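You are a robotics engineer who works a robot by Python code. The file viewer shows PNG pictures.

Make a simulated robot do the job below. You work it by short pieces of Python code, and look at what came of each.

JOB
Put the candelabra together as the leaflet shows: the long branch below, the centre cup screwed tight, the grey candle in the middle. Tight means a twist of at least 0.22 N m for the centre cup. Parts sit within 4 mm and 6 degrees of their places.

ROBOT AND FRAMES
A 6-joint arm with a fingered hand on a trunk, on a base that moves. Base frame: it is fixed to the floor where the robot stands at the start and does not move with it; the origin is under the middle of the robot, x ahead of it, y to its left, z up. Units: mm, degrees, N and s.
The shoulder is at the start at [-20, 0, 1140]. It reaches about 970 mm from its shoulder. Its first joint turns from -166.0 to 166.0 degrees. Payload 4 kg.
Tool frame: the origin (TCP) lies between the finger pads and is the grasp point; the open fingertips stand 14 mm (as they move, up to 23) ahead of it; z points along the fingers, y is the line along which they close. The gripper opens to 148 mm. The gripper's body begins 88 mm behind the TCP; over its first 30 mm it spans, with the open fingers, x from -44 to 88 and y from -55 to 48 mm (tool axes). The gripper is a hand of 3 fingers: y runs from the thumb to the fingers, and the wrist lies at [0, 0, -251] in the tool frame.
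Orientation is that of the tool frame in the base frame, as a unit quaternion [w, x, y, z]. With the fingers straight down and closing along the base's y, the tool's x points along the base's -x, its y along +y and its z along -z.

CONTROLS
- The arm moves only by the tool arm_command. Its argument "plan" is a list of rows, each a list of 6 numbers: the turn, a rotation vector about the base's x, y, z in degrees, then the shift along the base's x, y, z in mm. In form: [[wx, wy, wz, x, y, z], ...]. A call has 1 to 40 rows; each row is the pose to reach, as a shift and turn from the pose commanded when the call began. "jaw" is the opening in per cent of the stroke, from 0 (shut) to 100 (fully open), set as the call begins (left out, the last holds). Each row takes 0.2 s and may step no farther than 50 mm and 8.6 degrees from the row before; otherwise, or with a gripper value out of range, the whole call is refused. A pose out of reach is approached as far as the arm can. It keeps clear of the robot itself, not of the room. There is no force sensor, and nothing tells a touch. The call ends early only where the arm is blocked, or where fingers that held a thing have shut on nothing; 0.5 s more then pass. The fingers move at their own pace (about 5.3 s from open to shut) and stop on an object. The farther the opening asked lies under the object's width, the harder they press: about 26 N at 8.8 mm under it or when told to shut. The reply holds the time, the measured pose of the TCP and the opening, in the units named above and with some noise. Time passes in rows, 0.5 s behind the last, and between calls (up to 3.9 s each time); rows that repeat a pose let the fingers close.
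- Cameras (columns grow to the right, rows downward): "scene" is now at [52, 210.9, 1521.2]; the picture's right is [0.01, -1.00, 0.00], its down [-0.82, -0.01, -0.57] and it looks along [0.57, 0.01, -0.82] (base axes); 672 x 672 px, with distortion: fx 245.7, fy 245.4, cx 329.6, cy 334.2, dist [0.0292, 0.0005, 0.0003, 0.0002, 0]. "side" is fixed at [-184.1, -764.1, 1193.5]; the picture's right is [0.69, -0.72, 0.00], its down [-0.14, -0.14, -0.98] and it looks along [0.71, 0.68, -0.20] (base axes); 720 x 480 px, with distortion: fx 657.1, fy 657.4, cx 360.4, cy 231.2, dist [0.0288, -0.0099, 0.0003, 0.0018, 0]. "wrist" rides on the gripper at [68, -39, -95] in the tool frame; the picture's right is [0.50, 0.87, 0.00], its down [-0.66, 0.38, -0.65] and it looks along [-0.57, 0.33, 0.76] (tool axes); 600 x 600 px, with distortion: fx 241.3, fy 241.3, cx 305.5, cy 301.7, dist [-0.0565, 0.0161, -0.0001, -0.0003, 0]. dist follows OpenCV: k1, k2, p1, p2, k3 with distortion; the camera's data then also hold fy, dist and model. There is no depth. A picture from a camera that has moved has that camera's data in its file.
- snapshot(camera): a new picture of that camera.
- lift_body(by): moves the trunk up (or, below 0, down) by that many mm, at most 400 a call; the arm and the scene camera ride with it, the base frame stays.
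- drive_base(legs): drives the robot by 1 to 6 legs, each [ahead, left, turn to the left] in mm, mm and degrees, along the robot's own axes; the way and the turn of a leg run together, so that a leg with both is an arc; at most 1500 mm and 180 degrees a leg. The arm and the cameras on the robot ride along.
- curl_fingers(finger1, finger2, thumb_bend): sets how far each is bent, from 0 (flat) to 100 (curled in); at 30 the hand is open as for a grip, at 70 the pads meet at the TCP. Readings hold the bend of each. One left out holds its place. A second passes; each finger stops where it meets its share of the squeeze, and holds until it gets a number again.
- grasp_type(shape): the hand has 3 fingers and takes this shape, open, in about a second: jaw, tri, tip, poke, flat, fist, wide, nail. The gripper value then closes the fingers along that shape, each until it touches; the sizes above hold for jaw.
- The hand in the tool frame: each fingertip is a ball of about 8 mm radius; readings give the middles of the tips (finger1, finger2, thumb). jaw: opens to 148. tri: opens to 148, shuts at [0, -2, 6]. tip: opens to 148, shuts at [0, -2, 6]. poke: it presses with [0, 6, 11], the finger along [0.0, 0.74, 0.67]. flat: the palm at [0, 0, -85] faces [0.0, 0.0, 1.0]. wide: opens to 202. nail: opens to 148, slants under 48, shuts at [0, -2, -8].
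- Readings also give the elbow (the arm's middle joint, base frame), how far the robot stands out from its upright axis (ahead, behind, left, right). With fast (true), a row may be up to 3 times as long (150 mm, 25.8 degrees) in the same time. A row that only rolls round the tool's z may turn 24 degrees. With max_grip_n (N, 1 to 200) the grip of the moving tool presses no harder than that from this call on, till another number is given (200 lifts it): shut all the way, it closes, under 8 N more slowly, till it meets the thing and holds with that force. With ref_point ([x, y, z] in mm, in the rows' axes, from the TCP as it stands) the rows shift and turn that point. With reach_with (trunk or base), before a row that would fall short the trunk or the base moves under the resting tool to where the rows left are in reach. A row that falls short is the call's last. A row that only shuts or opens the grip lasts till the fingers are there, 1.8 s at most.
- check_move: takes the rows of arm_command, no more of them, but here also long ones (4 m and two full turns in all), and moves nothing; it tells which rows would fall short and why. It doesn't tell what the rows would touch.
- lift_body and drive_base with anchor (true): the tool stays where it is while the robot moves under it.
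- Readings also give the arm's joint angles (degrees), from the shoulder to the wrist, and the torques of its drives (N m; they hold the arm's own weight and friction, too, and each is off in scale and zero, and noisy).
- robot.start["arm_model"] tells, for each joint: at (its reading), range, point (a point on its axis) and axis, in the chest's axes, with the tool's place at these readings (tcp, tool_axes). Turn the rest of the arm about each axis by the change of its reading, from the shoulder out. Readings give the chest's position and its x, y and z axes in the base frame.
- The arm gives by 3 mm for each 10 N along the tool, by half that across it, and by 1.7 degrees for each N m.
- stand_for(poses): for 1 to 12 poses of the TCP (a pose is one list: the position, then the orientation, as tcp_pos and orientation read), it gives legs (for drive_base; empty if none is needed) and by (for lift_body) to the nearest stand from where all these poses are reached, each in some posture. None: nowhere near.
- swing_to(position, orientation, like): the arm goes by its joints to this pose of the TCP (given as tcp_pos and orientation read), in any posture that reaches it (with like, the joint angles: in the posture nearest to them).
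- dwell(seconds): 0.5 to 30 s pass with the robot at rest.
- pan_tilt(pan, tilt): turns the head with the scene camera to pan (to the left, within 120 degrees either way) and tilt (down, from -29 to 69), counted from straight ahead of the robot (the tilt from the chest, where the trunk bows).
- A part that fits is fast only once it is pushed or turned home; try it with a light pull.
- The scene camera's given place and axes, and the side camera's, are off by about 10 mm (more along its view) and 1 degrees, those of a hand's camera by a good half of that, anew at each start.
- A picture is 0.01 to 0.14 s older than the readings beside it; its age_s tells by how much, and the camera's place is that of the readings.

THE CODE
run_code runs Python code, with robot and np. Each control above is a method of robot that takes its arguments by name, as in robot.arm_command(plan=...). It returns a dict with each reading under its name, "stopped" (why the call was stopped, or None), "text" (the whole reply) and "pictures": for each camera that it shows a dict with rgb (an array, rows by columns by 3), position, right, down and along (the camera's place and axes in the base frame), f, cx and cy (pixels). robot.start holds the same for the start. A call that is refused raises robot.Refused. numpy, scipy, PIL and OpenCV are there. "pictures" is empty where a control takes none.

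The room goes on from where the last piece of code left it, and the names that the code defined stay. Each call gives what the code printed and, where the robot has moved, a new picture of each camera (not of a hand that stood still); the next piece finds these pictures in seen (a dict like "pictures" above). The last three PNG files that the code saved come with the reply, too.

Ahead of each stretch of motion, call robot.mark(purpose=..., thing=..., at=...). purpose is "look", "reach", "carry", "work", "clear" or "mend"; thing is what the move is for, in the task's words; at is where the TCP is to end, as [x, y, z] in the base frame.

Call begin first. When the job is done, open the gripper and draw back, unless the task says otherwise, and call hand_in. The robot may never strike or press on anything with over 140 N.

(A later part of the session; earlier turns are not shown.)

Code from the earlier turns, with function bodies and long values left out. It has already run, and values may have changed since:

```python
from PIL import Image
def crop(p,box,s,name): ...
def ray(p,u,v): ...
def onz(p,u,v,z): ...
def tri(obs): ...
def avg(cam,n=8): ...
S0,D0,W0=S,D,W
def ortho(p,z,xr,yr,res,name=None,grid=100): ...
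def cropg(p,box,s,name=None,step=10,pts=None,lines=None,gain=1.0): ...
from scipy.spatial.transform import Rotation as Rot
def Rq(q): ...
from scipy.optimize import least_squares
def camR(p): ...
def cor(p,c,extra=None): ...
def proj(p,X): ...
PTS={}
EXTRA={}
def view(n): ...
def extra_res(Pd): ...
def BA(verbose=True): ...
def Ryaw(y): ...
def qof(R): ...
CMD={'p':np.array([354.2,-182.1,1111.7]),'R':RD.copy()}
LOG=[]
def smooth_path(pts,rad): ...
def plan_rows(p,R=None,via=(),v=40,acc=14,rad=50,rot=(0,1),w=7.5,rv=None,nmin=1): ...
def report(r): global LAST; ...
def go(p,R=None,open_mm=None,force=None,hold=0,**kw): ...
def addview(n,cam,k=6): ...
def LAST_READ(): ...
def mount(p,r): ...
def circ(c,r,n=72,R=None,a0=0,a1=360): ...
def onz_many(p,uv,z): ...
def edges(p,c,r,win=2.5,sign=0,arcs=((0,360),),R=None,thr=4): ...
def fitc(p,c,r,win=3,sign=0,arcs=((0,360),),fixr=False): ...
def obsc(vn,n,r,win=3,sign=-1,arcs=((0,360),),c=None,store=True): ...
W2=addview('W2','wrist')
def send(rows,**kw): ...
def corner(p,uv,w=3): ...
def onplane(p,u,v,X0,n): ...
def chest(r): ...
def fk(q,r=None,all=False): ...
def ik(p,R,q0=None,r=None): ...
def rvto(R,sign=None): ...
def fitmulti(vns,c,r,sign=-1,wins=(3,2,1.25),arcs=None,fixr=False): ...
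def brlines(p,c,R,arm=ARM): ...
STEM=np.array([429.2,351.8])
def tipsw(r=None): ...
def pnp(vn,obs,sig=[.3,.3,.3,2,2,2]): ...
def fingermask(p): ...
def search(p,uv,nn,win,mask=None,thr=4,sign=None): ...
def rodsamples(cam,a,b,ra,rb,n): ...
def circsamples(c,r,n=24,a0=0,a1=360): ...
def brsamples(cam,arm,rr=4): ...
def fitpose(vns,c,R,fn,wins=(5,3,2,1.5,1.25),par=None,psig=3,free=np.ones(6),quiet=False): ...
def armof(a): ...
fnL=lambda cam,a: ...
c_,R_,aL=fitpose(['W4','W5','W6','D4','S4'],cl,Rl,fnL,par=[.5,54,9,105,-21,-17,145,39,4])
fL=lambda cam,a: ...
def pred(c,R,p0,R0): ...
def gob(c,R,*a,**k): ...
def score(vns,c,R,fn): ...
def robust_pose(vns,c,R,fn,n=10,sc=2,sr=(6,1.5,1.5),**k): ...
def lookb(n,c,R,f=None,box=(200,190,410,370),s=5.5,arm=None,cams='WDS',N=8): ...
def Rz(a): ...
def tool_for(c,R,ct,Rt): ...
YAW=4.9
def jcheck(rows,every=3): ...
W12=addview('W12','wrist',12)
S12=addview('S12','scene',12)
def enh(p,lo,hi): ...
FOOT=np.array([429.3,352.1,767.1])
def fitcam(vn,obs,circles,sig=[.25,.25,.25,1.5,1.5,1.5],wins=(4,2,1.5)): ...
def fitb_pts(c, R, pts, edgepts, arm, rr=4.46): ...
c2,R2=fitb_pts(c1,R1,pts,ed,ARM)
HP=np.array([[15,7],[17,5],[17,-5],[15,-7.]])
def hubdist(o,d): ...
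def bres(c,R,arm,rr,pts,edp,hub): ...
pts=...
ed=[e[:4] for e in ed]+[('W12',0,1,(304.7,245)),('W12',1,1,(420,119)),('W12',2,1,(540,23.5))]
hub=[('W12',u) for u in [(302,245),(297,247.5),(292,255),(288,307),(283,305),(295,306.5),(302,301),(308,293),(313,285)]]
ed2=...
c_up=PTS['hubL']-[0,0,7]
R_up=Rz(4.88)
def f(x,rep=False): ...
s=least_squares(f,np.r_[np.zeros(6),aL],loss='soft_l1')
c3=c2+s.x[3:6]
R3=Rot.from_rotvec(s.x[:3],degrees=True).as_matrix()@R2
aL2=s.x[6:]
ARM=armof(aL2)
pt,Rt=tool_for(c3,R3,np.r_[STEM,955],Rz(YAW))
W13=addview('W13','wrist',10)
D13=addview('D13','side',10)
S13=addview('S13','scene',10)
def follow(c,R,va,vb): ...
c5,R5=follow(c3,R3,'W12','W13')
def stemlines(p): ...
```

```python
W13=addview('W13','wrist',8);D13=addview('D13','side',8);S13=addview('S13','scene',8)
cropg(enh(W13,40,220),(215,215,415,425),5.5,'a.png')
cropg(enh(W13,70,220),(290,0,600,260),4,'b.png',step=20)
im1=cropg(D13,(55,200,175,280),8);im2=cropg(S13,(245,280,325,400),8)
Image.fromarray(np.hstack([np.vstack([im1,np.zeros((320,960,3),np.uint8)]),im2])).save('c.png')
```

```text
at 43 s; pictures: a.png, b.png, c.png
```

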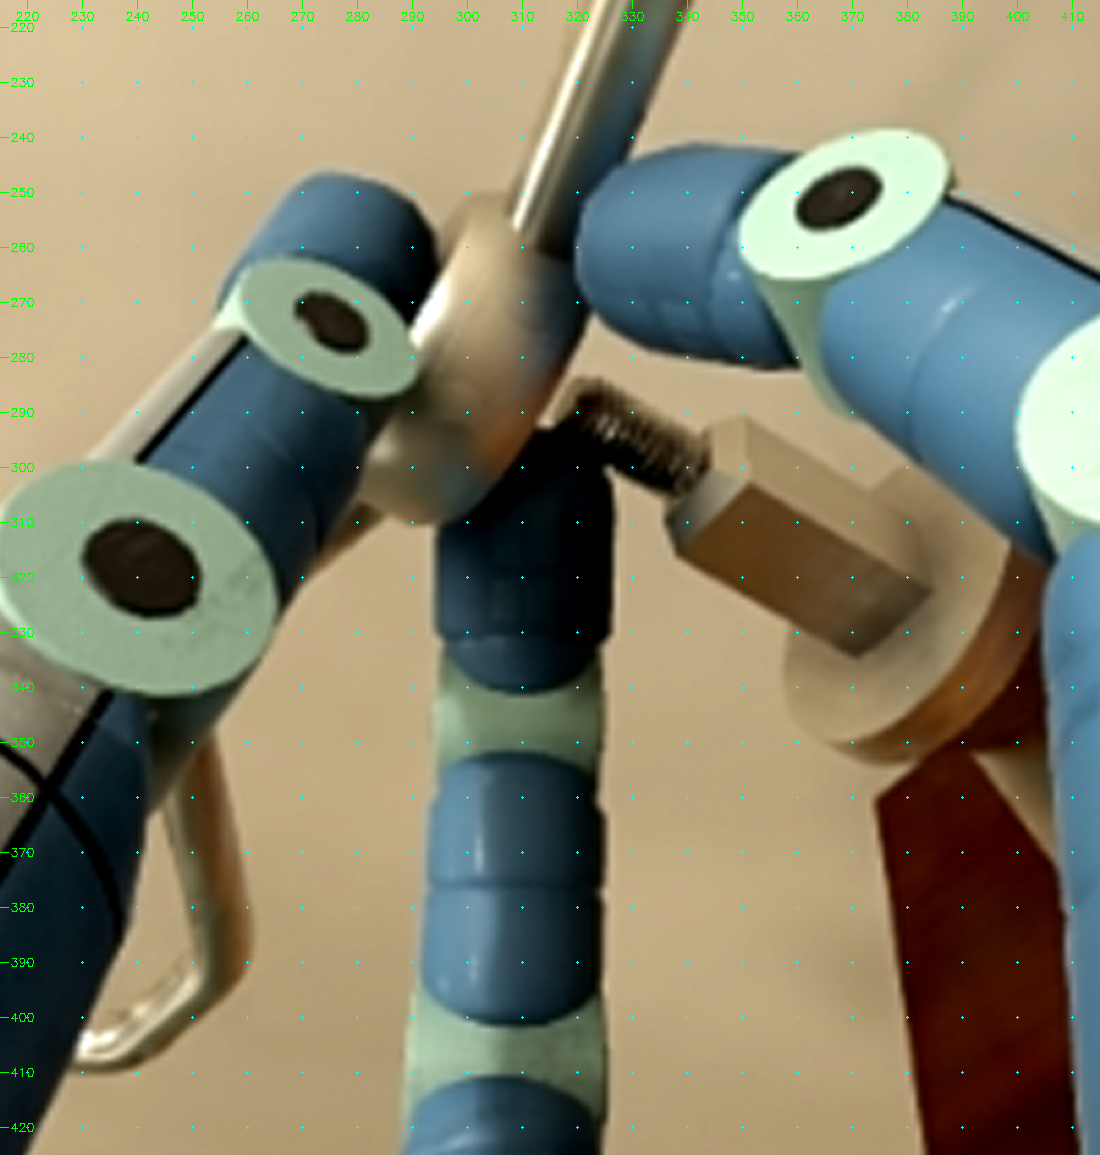

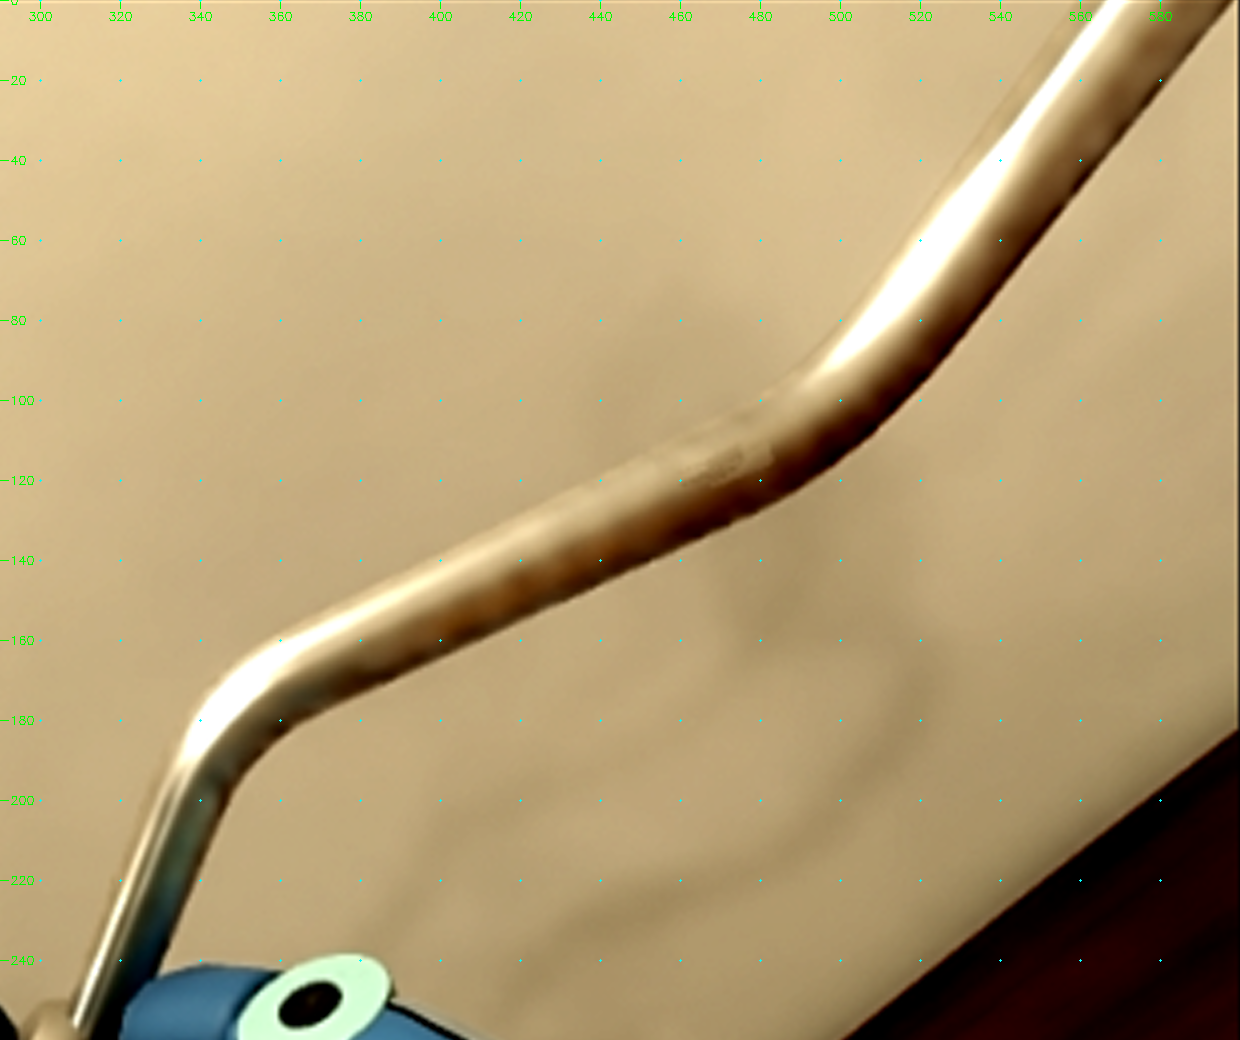

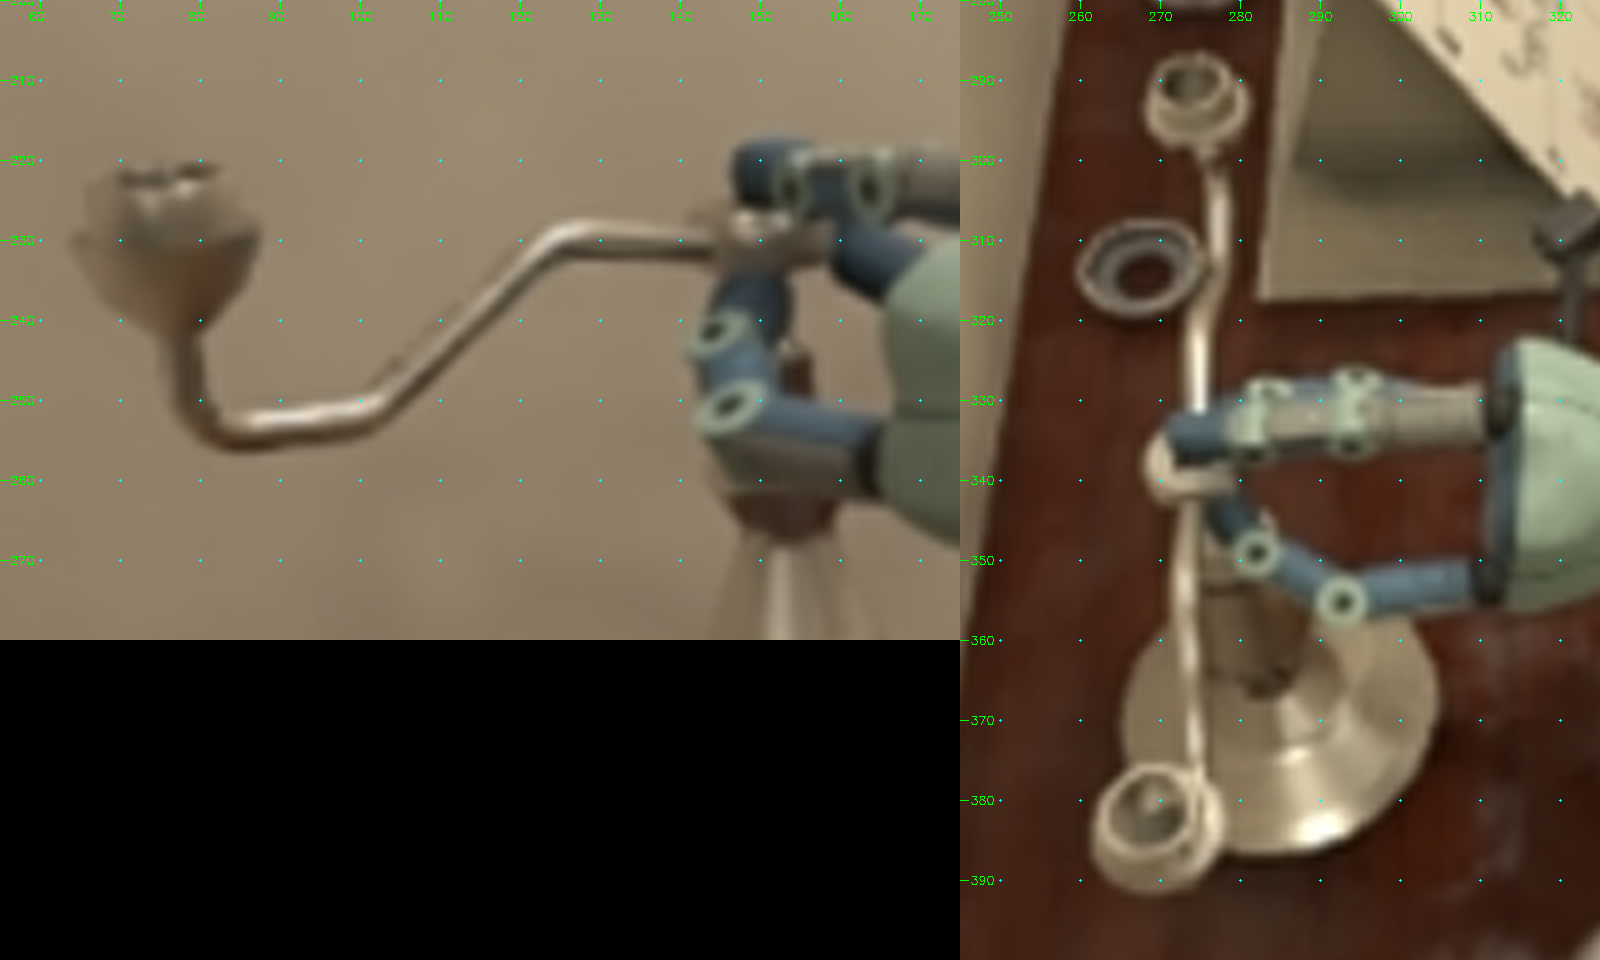

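```python
def sqc(sx,sy,z): return np.r_[STEM,z]+Rz(YAW)@[6*sx,6*sy,0]
PTS.update(qb_pm=sqc(1,-1,900.4),qb_mm=sqc(-1,-1,900.4),qt_pp=sqc(1,1,924.2),qt_pm=sqc(1,-1,924.2),qt_mm=sqc(-1,-1,924.2))
fitcam('W13',{'qb_pm':(384.6,322.6),'qb_mm':(371,334.7),'qt_pp':(351,290.8),'qt_pm':(351.5,303),'qt_mm':(338.3,315.7),'pin':(320.7,289.3)},[(FOOT,65.8,0,360)])
def fitb(c,R,pts,ed,hub,arm=None,rr=4.45):
    arm=ARM if arm is None else arm
    s=least_squares(lambda x:bres(c+x[3:],Rot.from_rotvec(x[:3],degrees=True).as_matrix()@R,arm,rr,pts,ed,hub),np.zeros(6),loss='soft_l1')
    c=c+s.x[3:];R=Rot.from_rotvec(s.x[:3],degrees=True).as_matrix()@R
    print(c,Rot.from_matrix(R).as_euler('ZYX',degrees=True),'+-',np.sqrt(np.diag(np.linalg.inv(s.jac.T@s.jac))),s.fun.round(1));return c,R
pts=[('D13',(5,-1,0),(75.7,222),.6),('D13',(5,-1,-14),(75.9,229.6),.6),('S13',(5,-1,0),(268.4,381.3),.5),('S13',(5,1,0),(274.1,290.2),.5),('D13',(1,-1,0),(125.3,229.5),.7),('D13',(2,-1,0),(101,251.7),.7)]
ed=[('W13',0,1,(331,240)),('W13',0,1,(347.5,200)),('W13',1,1,(380,173)),('W13',1,1,(460,137)),('W13',2,1,(540,72.5)),('W13',2,1,(581,20.5)),('W13',0,1,(307.7,245)),('W13',1,1,(420,128)),('W13',2,1,(540,26)),
('W13',0,-1,(280,313)),('W13',1,-1,(256,358)),('W13',1,-1,(260.5,380)),('W13',1,-1,(247,372)),('W13',2,-1,(248,404.5))]
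hub=[('W13',u) for u in [(304,250),(299.5,252),(295,258.5),(292.5,310.3),(287,309),(298,309),(304,303.7),(314.5,289),(320,277)]]
c5,R5=fitb(c5,R5,pts,ed,hub)
print('tips in branch',((tipsw()+EXTRA['W13'][3:]-c5)@R5).round(1).tolist(),((tipsw()-c5)@R5).round(1).tolist())
print('offset',(c5-np.r_[STEM,0])@Rz(YAW))
cropg(enh(W13,50,220),(225,215,425,415),5.5,'a.png',lines=brlines(view('W13'),c5,R5,ARM)+stemlines(view('W13')),pts=proj(view('W13'),tipsw()))
```

```text
cam W13 [-0.07  0.04  0.06  0.03  0.58  1.13] 16 edge 0.25 pts [ 0.3 -0.2 -0.1  0.2 -0.7 -0.4 -0.1 -0.7 -0.   0.6  0.5  0.3]
[427.22 351.22 953.76] [ 6.05 -0.23 -2.51] +- [0.67 0.14 0.28 0.3  0.47 0.15] [-0.2 -4.5  0.9 -3.6 -1.4 -0.5 -2.3 -0.4 -1.5 -1.1 -0.6 -1.4  0.7  0.3
 -0.2  1.4  0.3  0.   2.  -0.5 -0.2 -0.6 -1.3 -0.  -0.7  0.3 -0.8  0.5
  0.2 -2.1 -0.8 -1.1 -0.2  0.2 -1. ]
tips in branch [[21.0, -3.9, -8.4], [-7.0, -5.5, -11.7], [2.4, 0.7, 14.1]] [[20.9, -4.4, -9.6], [-7.1, -6.1, -12.8], [2.3, 0.1, 12.9]]
offset [ -2.02  -0.41 953.76]
at 43 s; pictures: a.png
```

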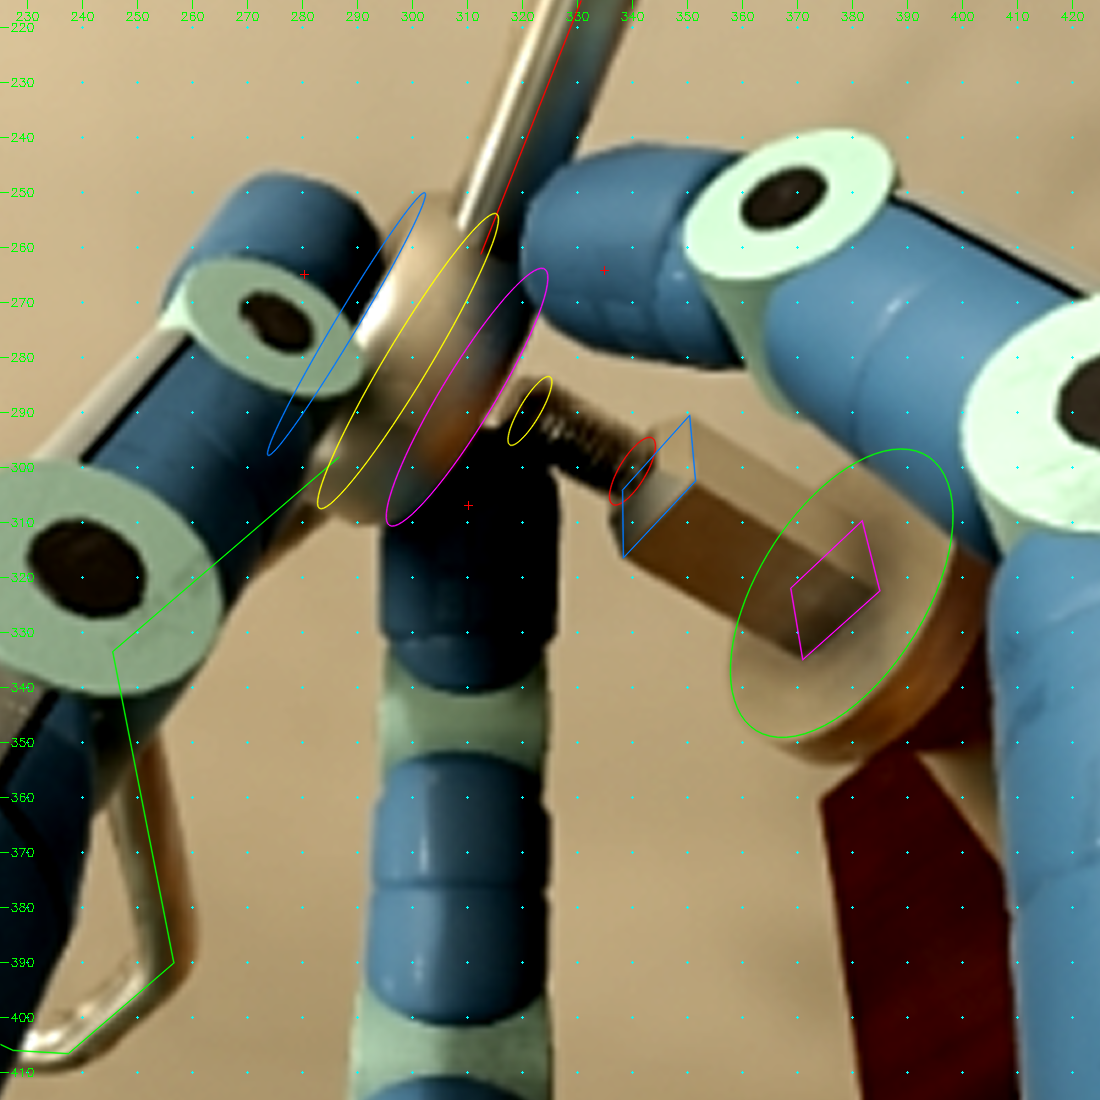

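```python
print([l[2]['bend'] for l in LOG[-4:]])
pt,Rt=tool_for(c5,R5,np.r_[STEM,944]+Rz(YAW)@[-.9,-.9,0],Rz(YAW))
c6,R6=gob(c5,R5,pt,Rt,via=[np.r_[pt[:2],CMD['p'][2]-3]],rad=2,v=3,acc=2,rot=(0,.6));print(LAST['bend'])
def quick(n,c,R,arm=None):
    W=addview('W'+n,'wrist',4);D=addview('D'+n,'side',4);S=addview('S'+n,'scene',4);arm=ARM if arm is None else arm
    cropg(enh(W,40,225),(215,205,425,415),5,'a.png',lines=brlines(view('W'+n),c,R,arm)+stemlines(view('W'+n)),pts=proj(view('W'+n),tipsw()))
    cropg(D,(55,190,245,340),6,'b.png',lines=brlines(view('D'+n),c,R,arm)+[proj(view('D'+n),circ(FOOT,65.8))])
quick('14',c6,R6)
```

```text
[[70.0, 70.0, 66.0], [66.0, 66.0, 70.0], [66.0, 66.0, 70.0], [63.0, 68.0, 72.0]]
t 44.7 stop None tcp [431.7 338.8 940.6] err [ 1.25 -1.02 -1.2 ] rot err [-0.03 -0.17  0.02] grip 15.1
   tips [[16.8, 10.3, 5.8], [-12.4, 9.4, 4.6], [0.1, -13.1, 14.2]] q [-10.8  64.2   0.   98.4 100.5  97.5   9.3] tau [ -2.32 -15.44   0.25  -3.74   0.21   1.49   0.04]
[63.0, 66.0, 72.0]
at 45 s; pictures: scene, wrist, side, a.png, b.png
```

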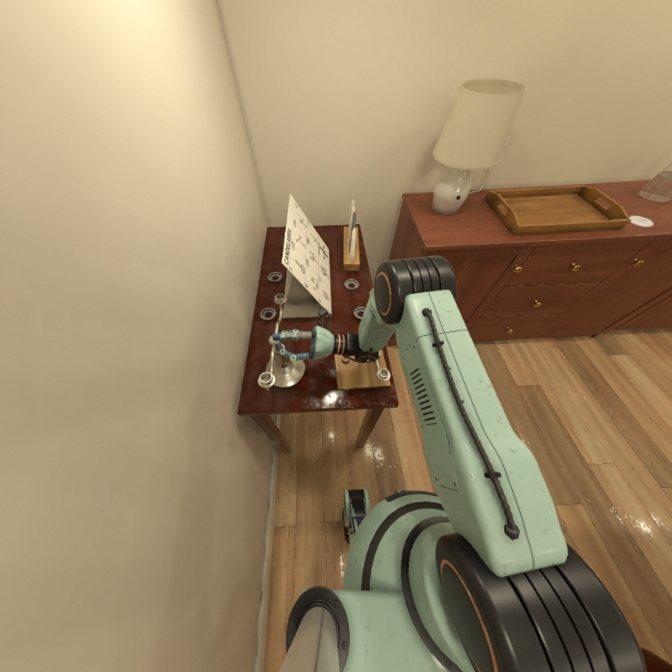

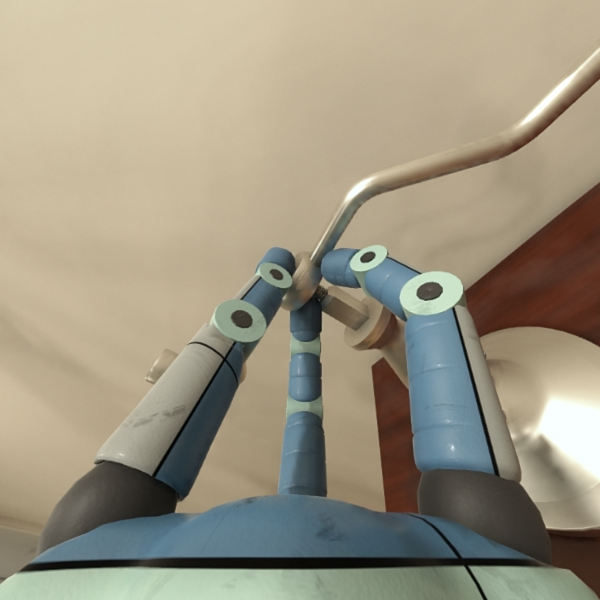

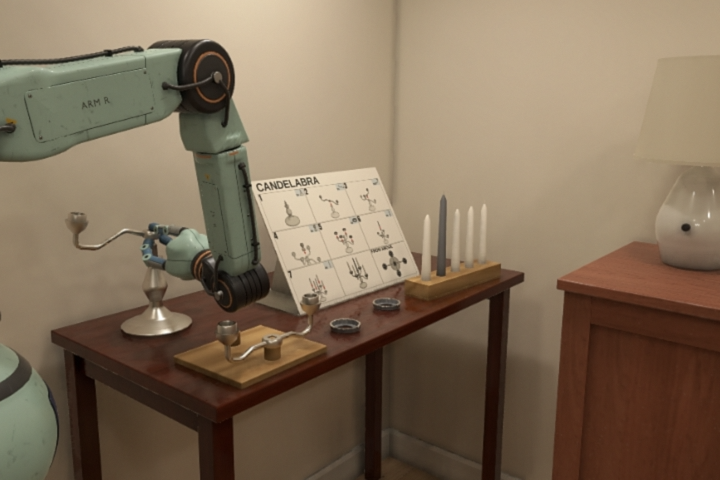

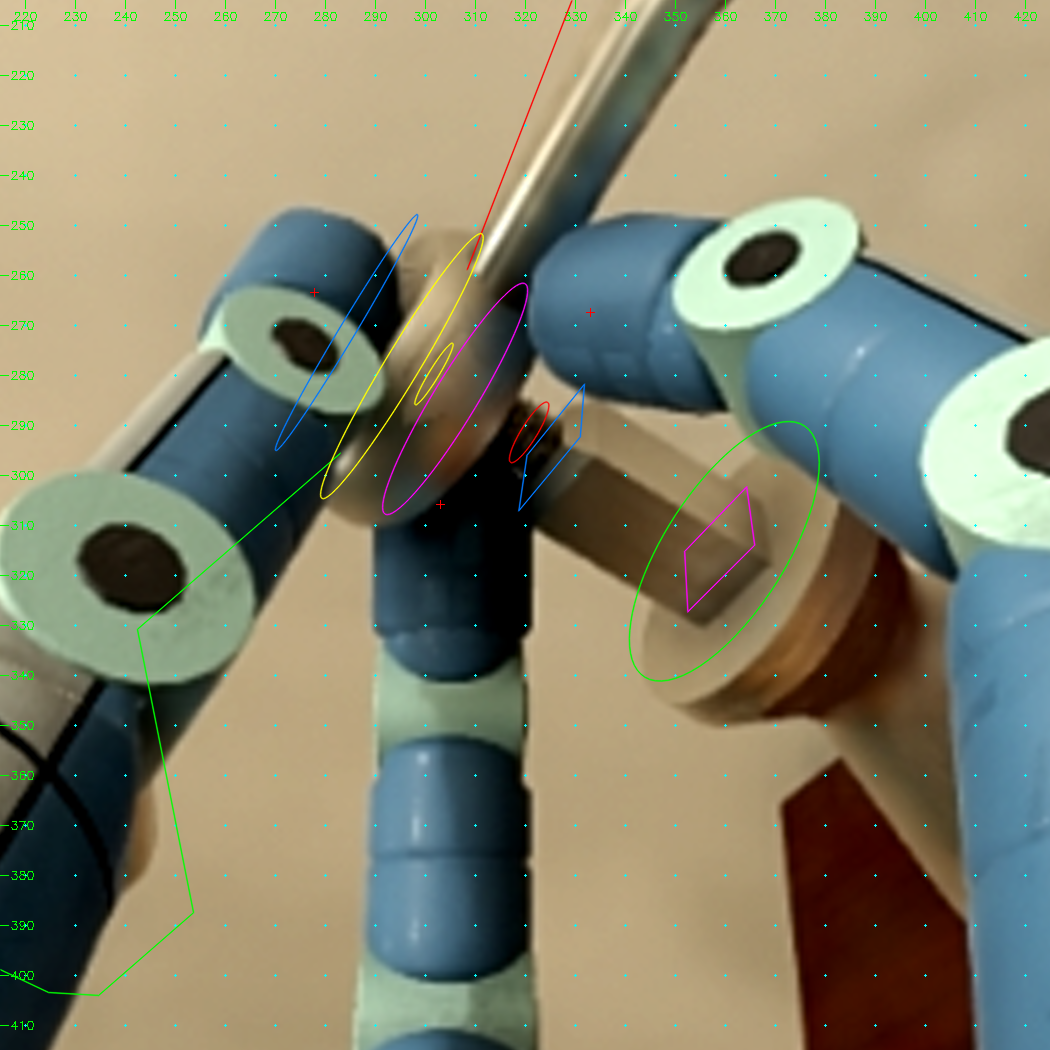

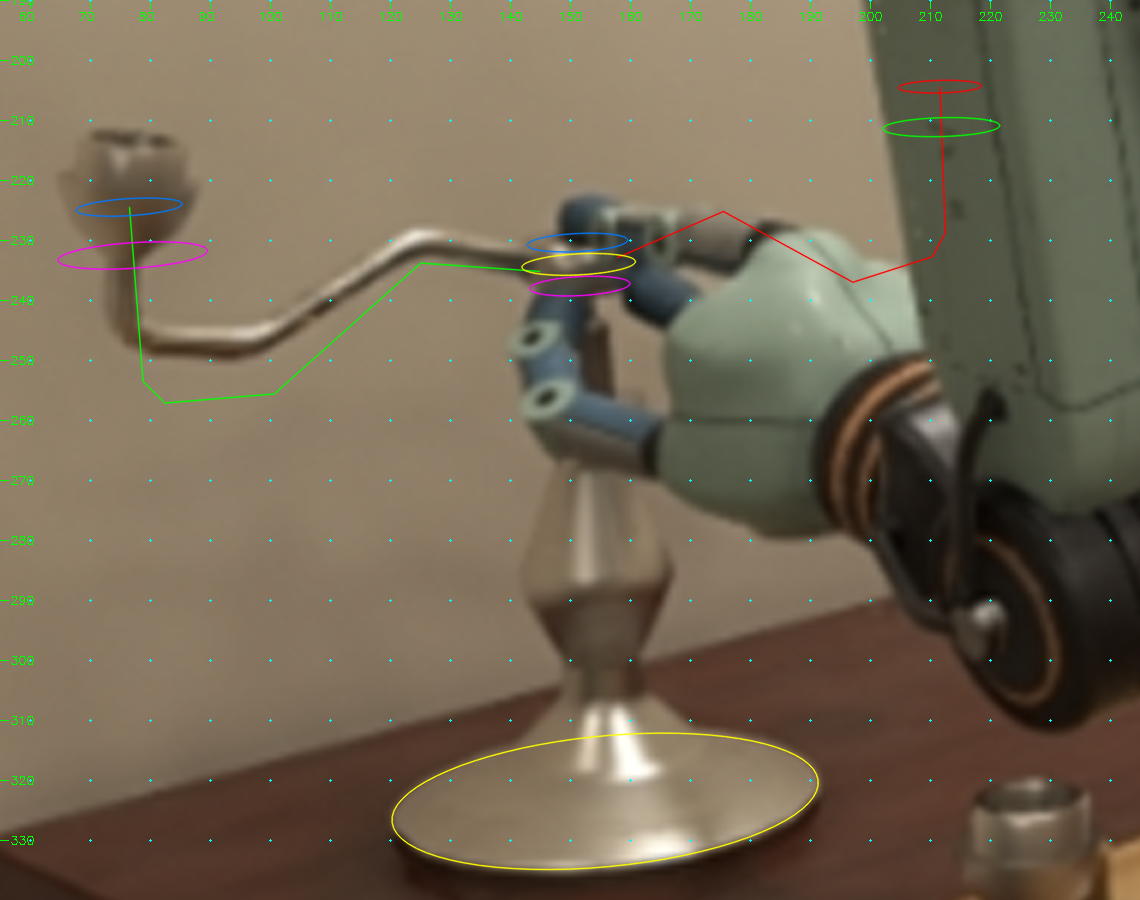

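```python
W14=addview('W14','wrist',8);D14=addview('D14','side',8);S14=addview('S14','scene',8)
cropg(W14,(265,225,385,355),8.5,'a.png',gain=1.4)
cropg(enh(W14,70,220),(290,0,600,260),4,'b.png',step=20)
im1=cropg(D14,(55,200,175,280),8);im2=cropg(S14,(245,280,325,400),8)
Image.fromarray(np.hstack([np.vstack([im1,np.zeros((320,960,3),np.uint8)]),im2])).save('c.png')
```

```text
at 45 s; pictures: a.png, b.png, c.png
```

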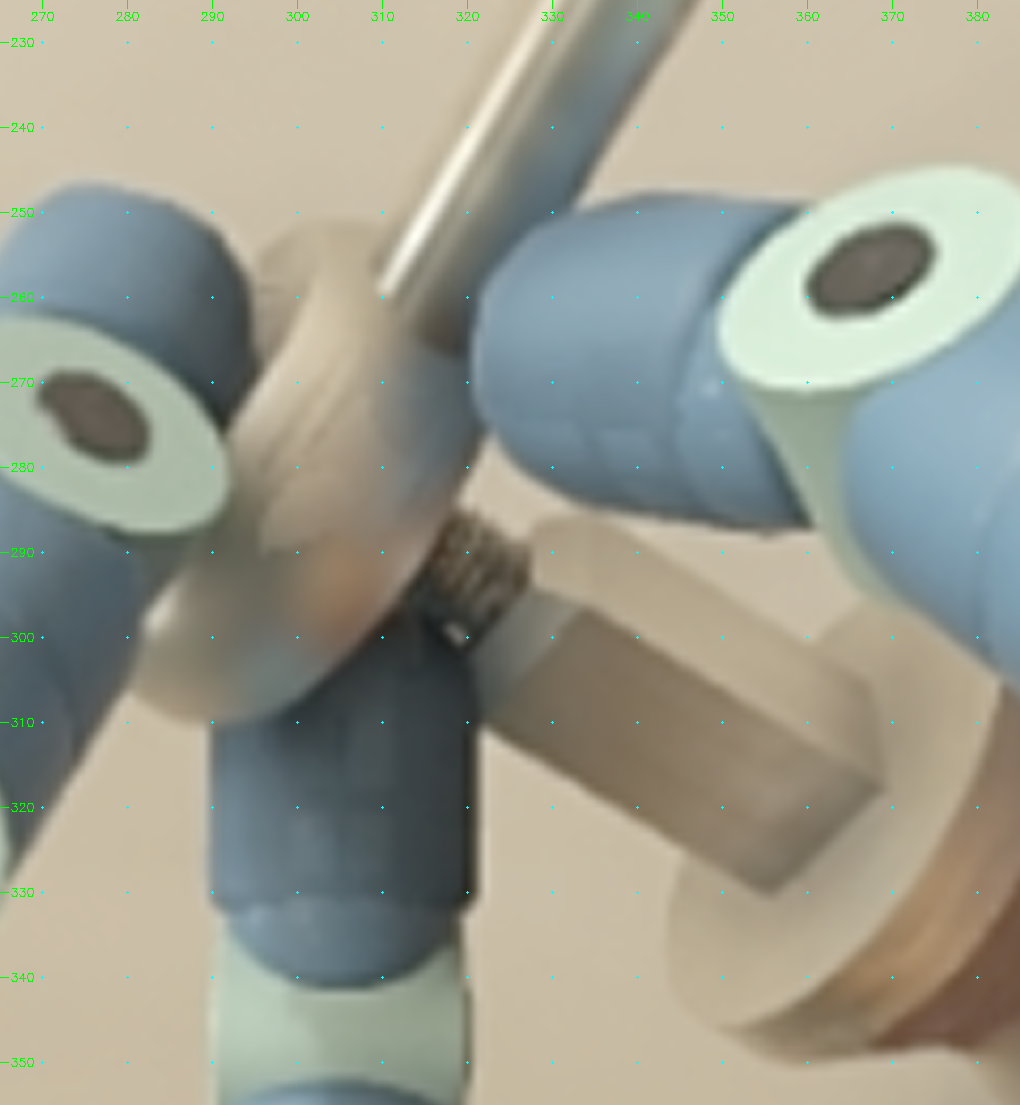

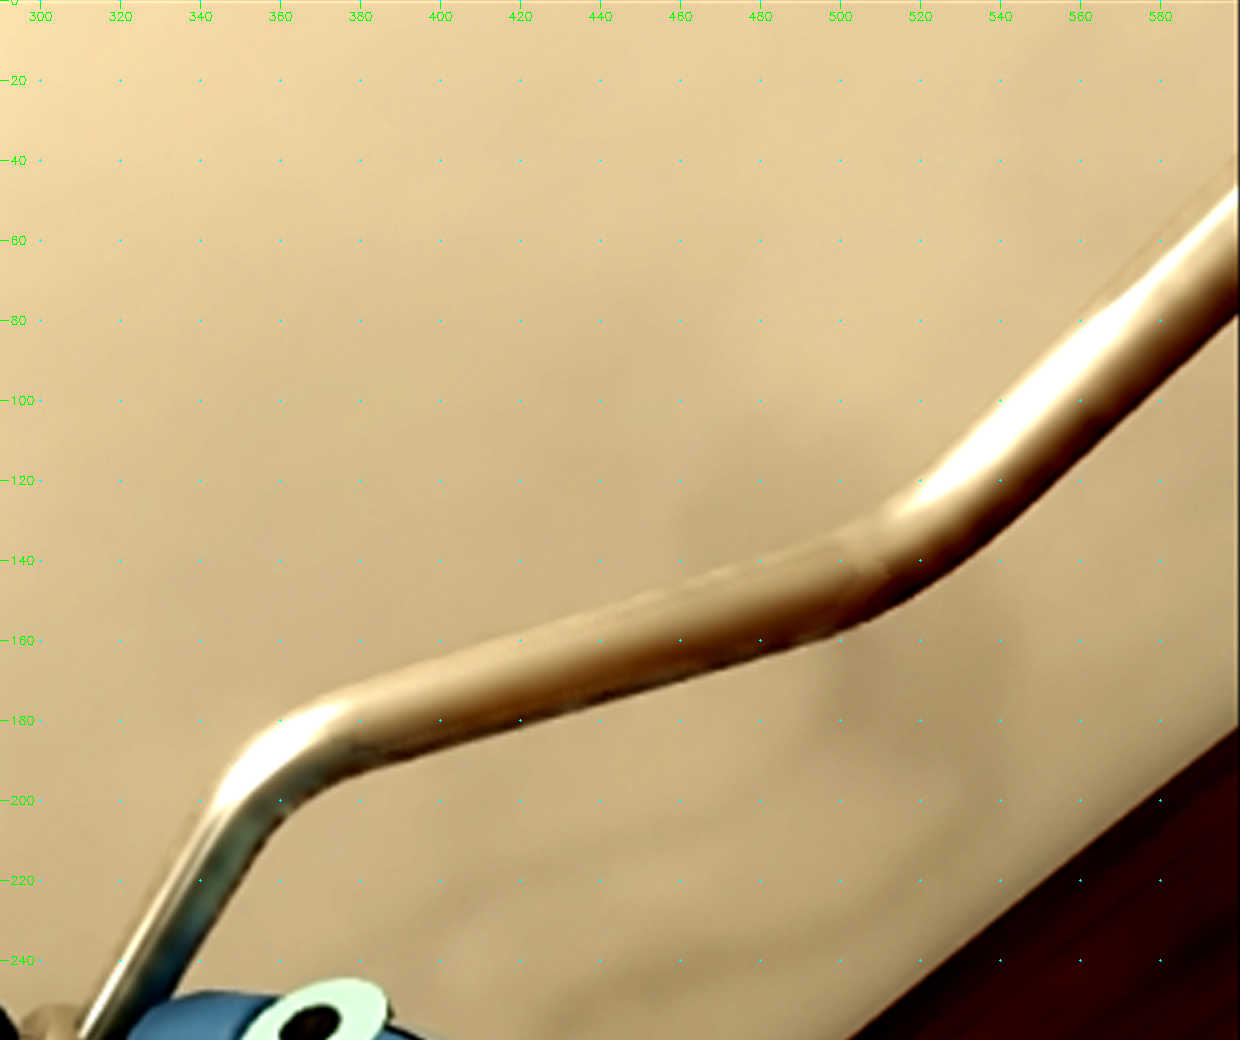

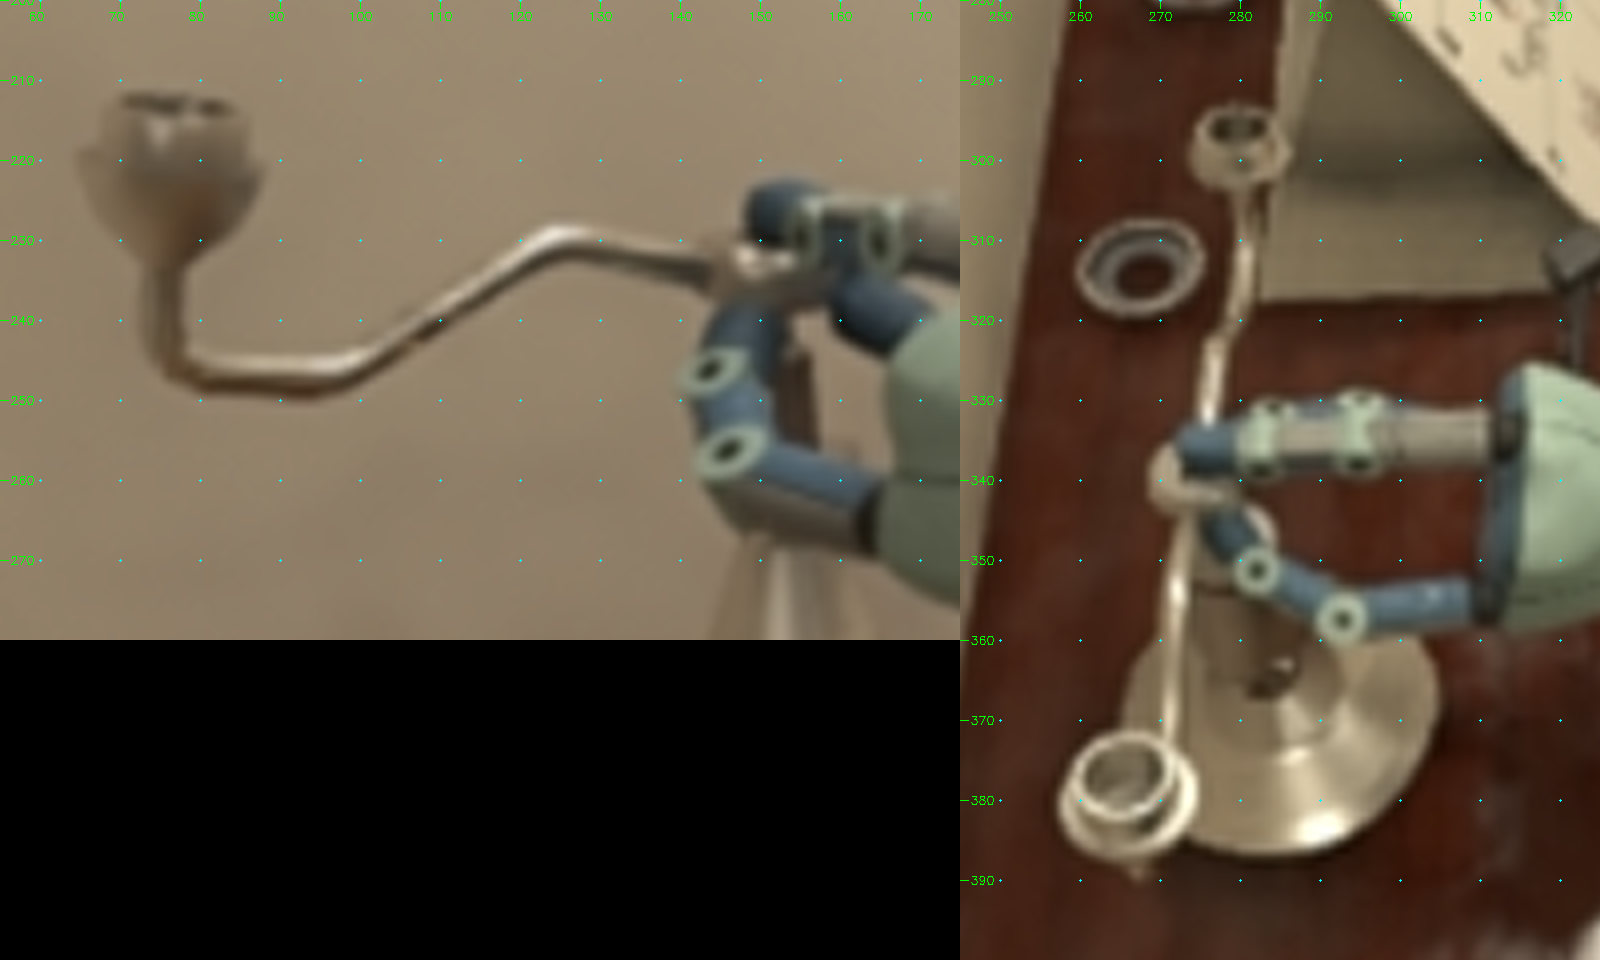

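```python
fitcam('W14',{'qb_pm':(369,317.6),'qb_mm':(355.8,330.4),'qt_pp':(335,285.3),'qt_pm':(333.7,296),'qt_mm':(321.3,310.2),'qb_pp':(367,305.5)} if PTS.update(qb_pp=sqc(1,1,900.4)) is None else {},[(FOOT,65.8,0,360)],sig=[.6,.6,.6,2,2,2])
pts=[('D14',(5,-1,0),(77.3,213),.6),('D14',(5,-1,-14),(76.3,220.3),.6),('S14',(5,-1,0),(265.6,377),.5),('S14',(5,1,0),(279.8,296.1),.5),('D14',(1,-1,0),(125.3,229.8),.7),('D14',(2,-1,0),(98,247.3),.7)]
ed=[('W14',0,1,(334,246.5)),('W14',0,1,(345,230)),('W14',1,1,(390,190)),('W14',1,1,(480,163.5)),('W14',2,1,(550,123.5)),('W14',2,1,(590,87.5)),('W14',0,1,(315.5,243)),('W14',1,1,(420,158)),('W14',2,1,(560,79))]
hub=[('W14',u) for u in [(304,251),(299,252.7),(295.5,256.5),(289,310.2),(283,308.3),(297,309.3),(305,303.7),(313,294.5),(321,280)]]
c7,R7=fitb(c6,Rot.from_euler('ZYX',[0,8,0],degrees=True).as_matrix(),pts,ed,hub)
print('tips in branch',((tipsw()+EXTRA['W14'][3:]-c7)@R7).round(1).tolist())
print('pin in branch',(PTS['pin']-c7)@R7)
cropg(W14,(265,225,385,355),8.5,'a.png',gain=1.4,lines=brlines(view('W14'),c7,R7,ARM)+stemlines(view('W14')))
```

```text
cam W14 [0.03 0.23 0.01 0.4  1.11 1.95] 13 edge 0.17 pts [-0.1 -0.2 -0.4  0.2 -0.4 -0.2  0.3 -0.1  0.3  0.4  0.1 -0. ]
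[428.33 351.41 944.39] [2.05 7.52 3.47] +- [0.82 0.2  0.42 0.33 0.52 0.17] [ 0.6 -0.6  1.2  0.6 -2.3 -1.4 -0.4 -1.1 -0.7 -0.5 -1.6 -0.1 -0.5  0.4
 -0.8 -0.2 -0.6  0.3  0.1 -0.8 -0.9 -0.2  0.4 -0.5 -2.1  0.1 -0.2  0.4
  0.3 -0.8]
tips in branch [[21.6, -4.6, -7.5], [-7.4, -6.0, -11.2], [1.4, 0.7, 14.0]]
pin in branch [ 1.43  0.12 -4.05]
at 45 s; pictures: a.png
```

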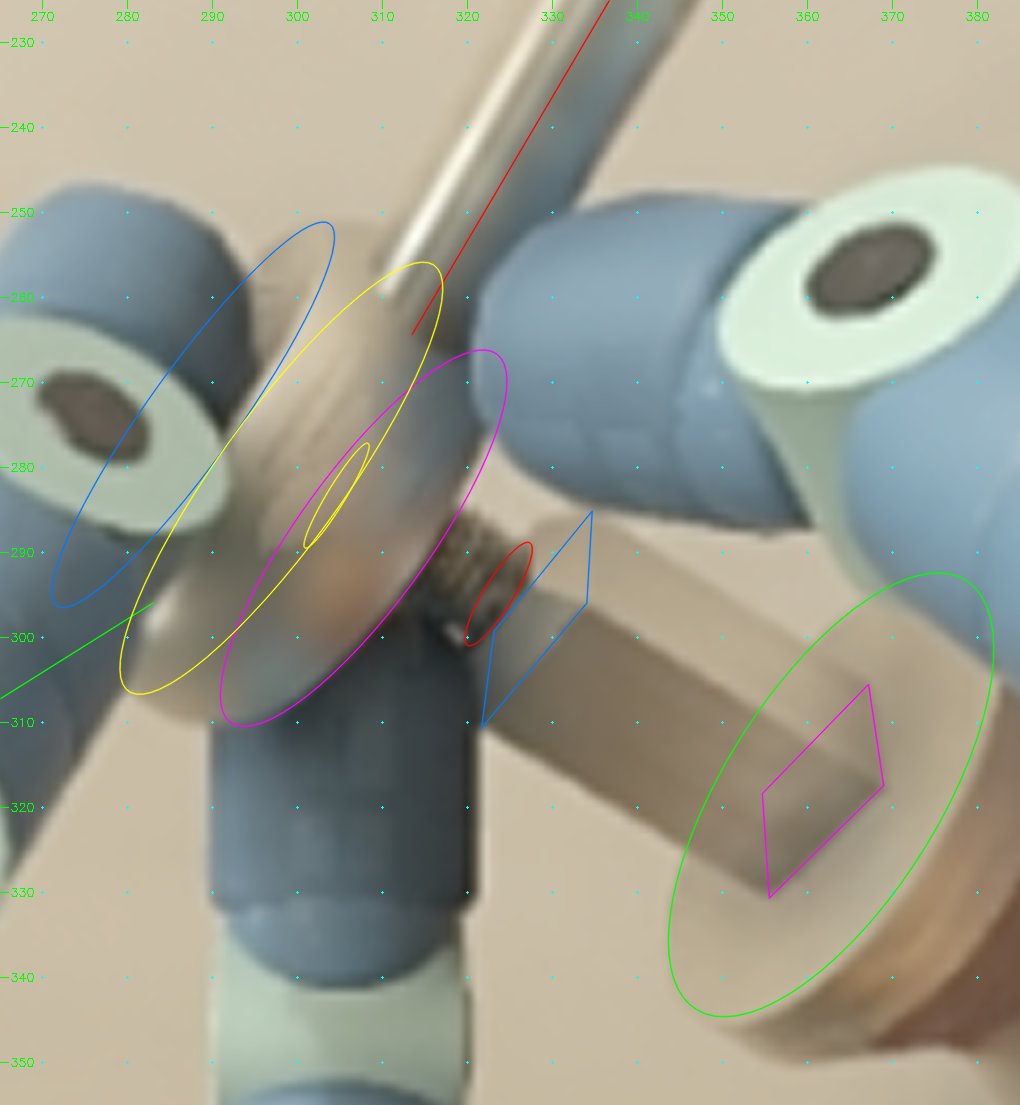

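```python
robot.mark(purpose='carry',thing='long branch',at=[430,340,915])
r=robot.curl_fingers(finger2=63);report(r);print(r['bend'])
quick('15',np.r_[STEM,942],Rz(YAW))
```

```text
t 45.6 stop None tcp [431.4 338.6 940.9] err [ 0.95 -1.22 -0.9 ] rot err [-0.03 -0.17  0.02] grip 13.0
   tips [[16.8, 10.3, 5.8], [-27.1, 13.6, 6.8], [-0.2, -11.1, 14.3]] q [-10.8  64.1   0.   98.4 100.5  97.5   9.3] tau [ -2.32 -15.45  -0.15  -3.72   0.11   1.32   0.05]
[64.0, 58.0, 74.0]
at 46 s; pictures: scene, wrist, side, a.png, b.png
```

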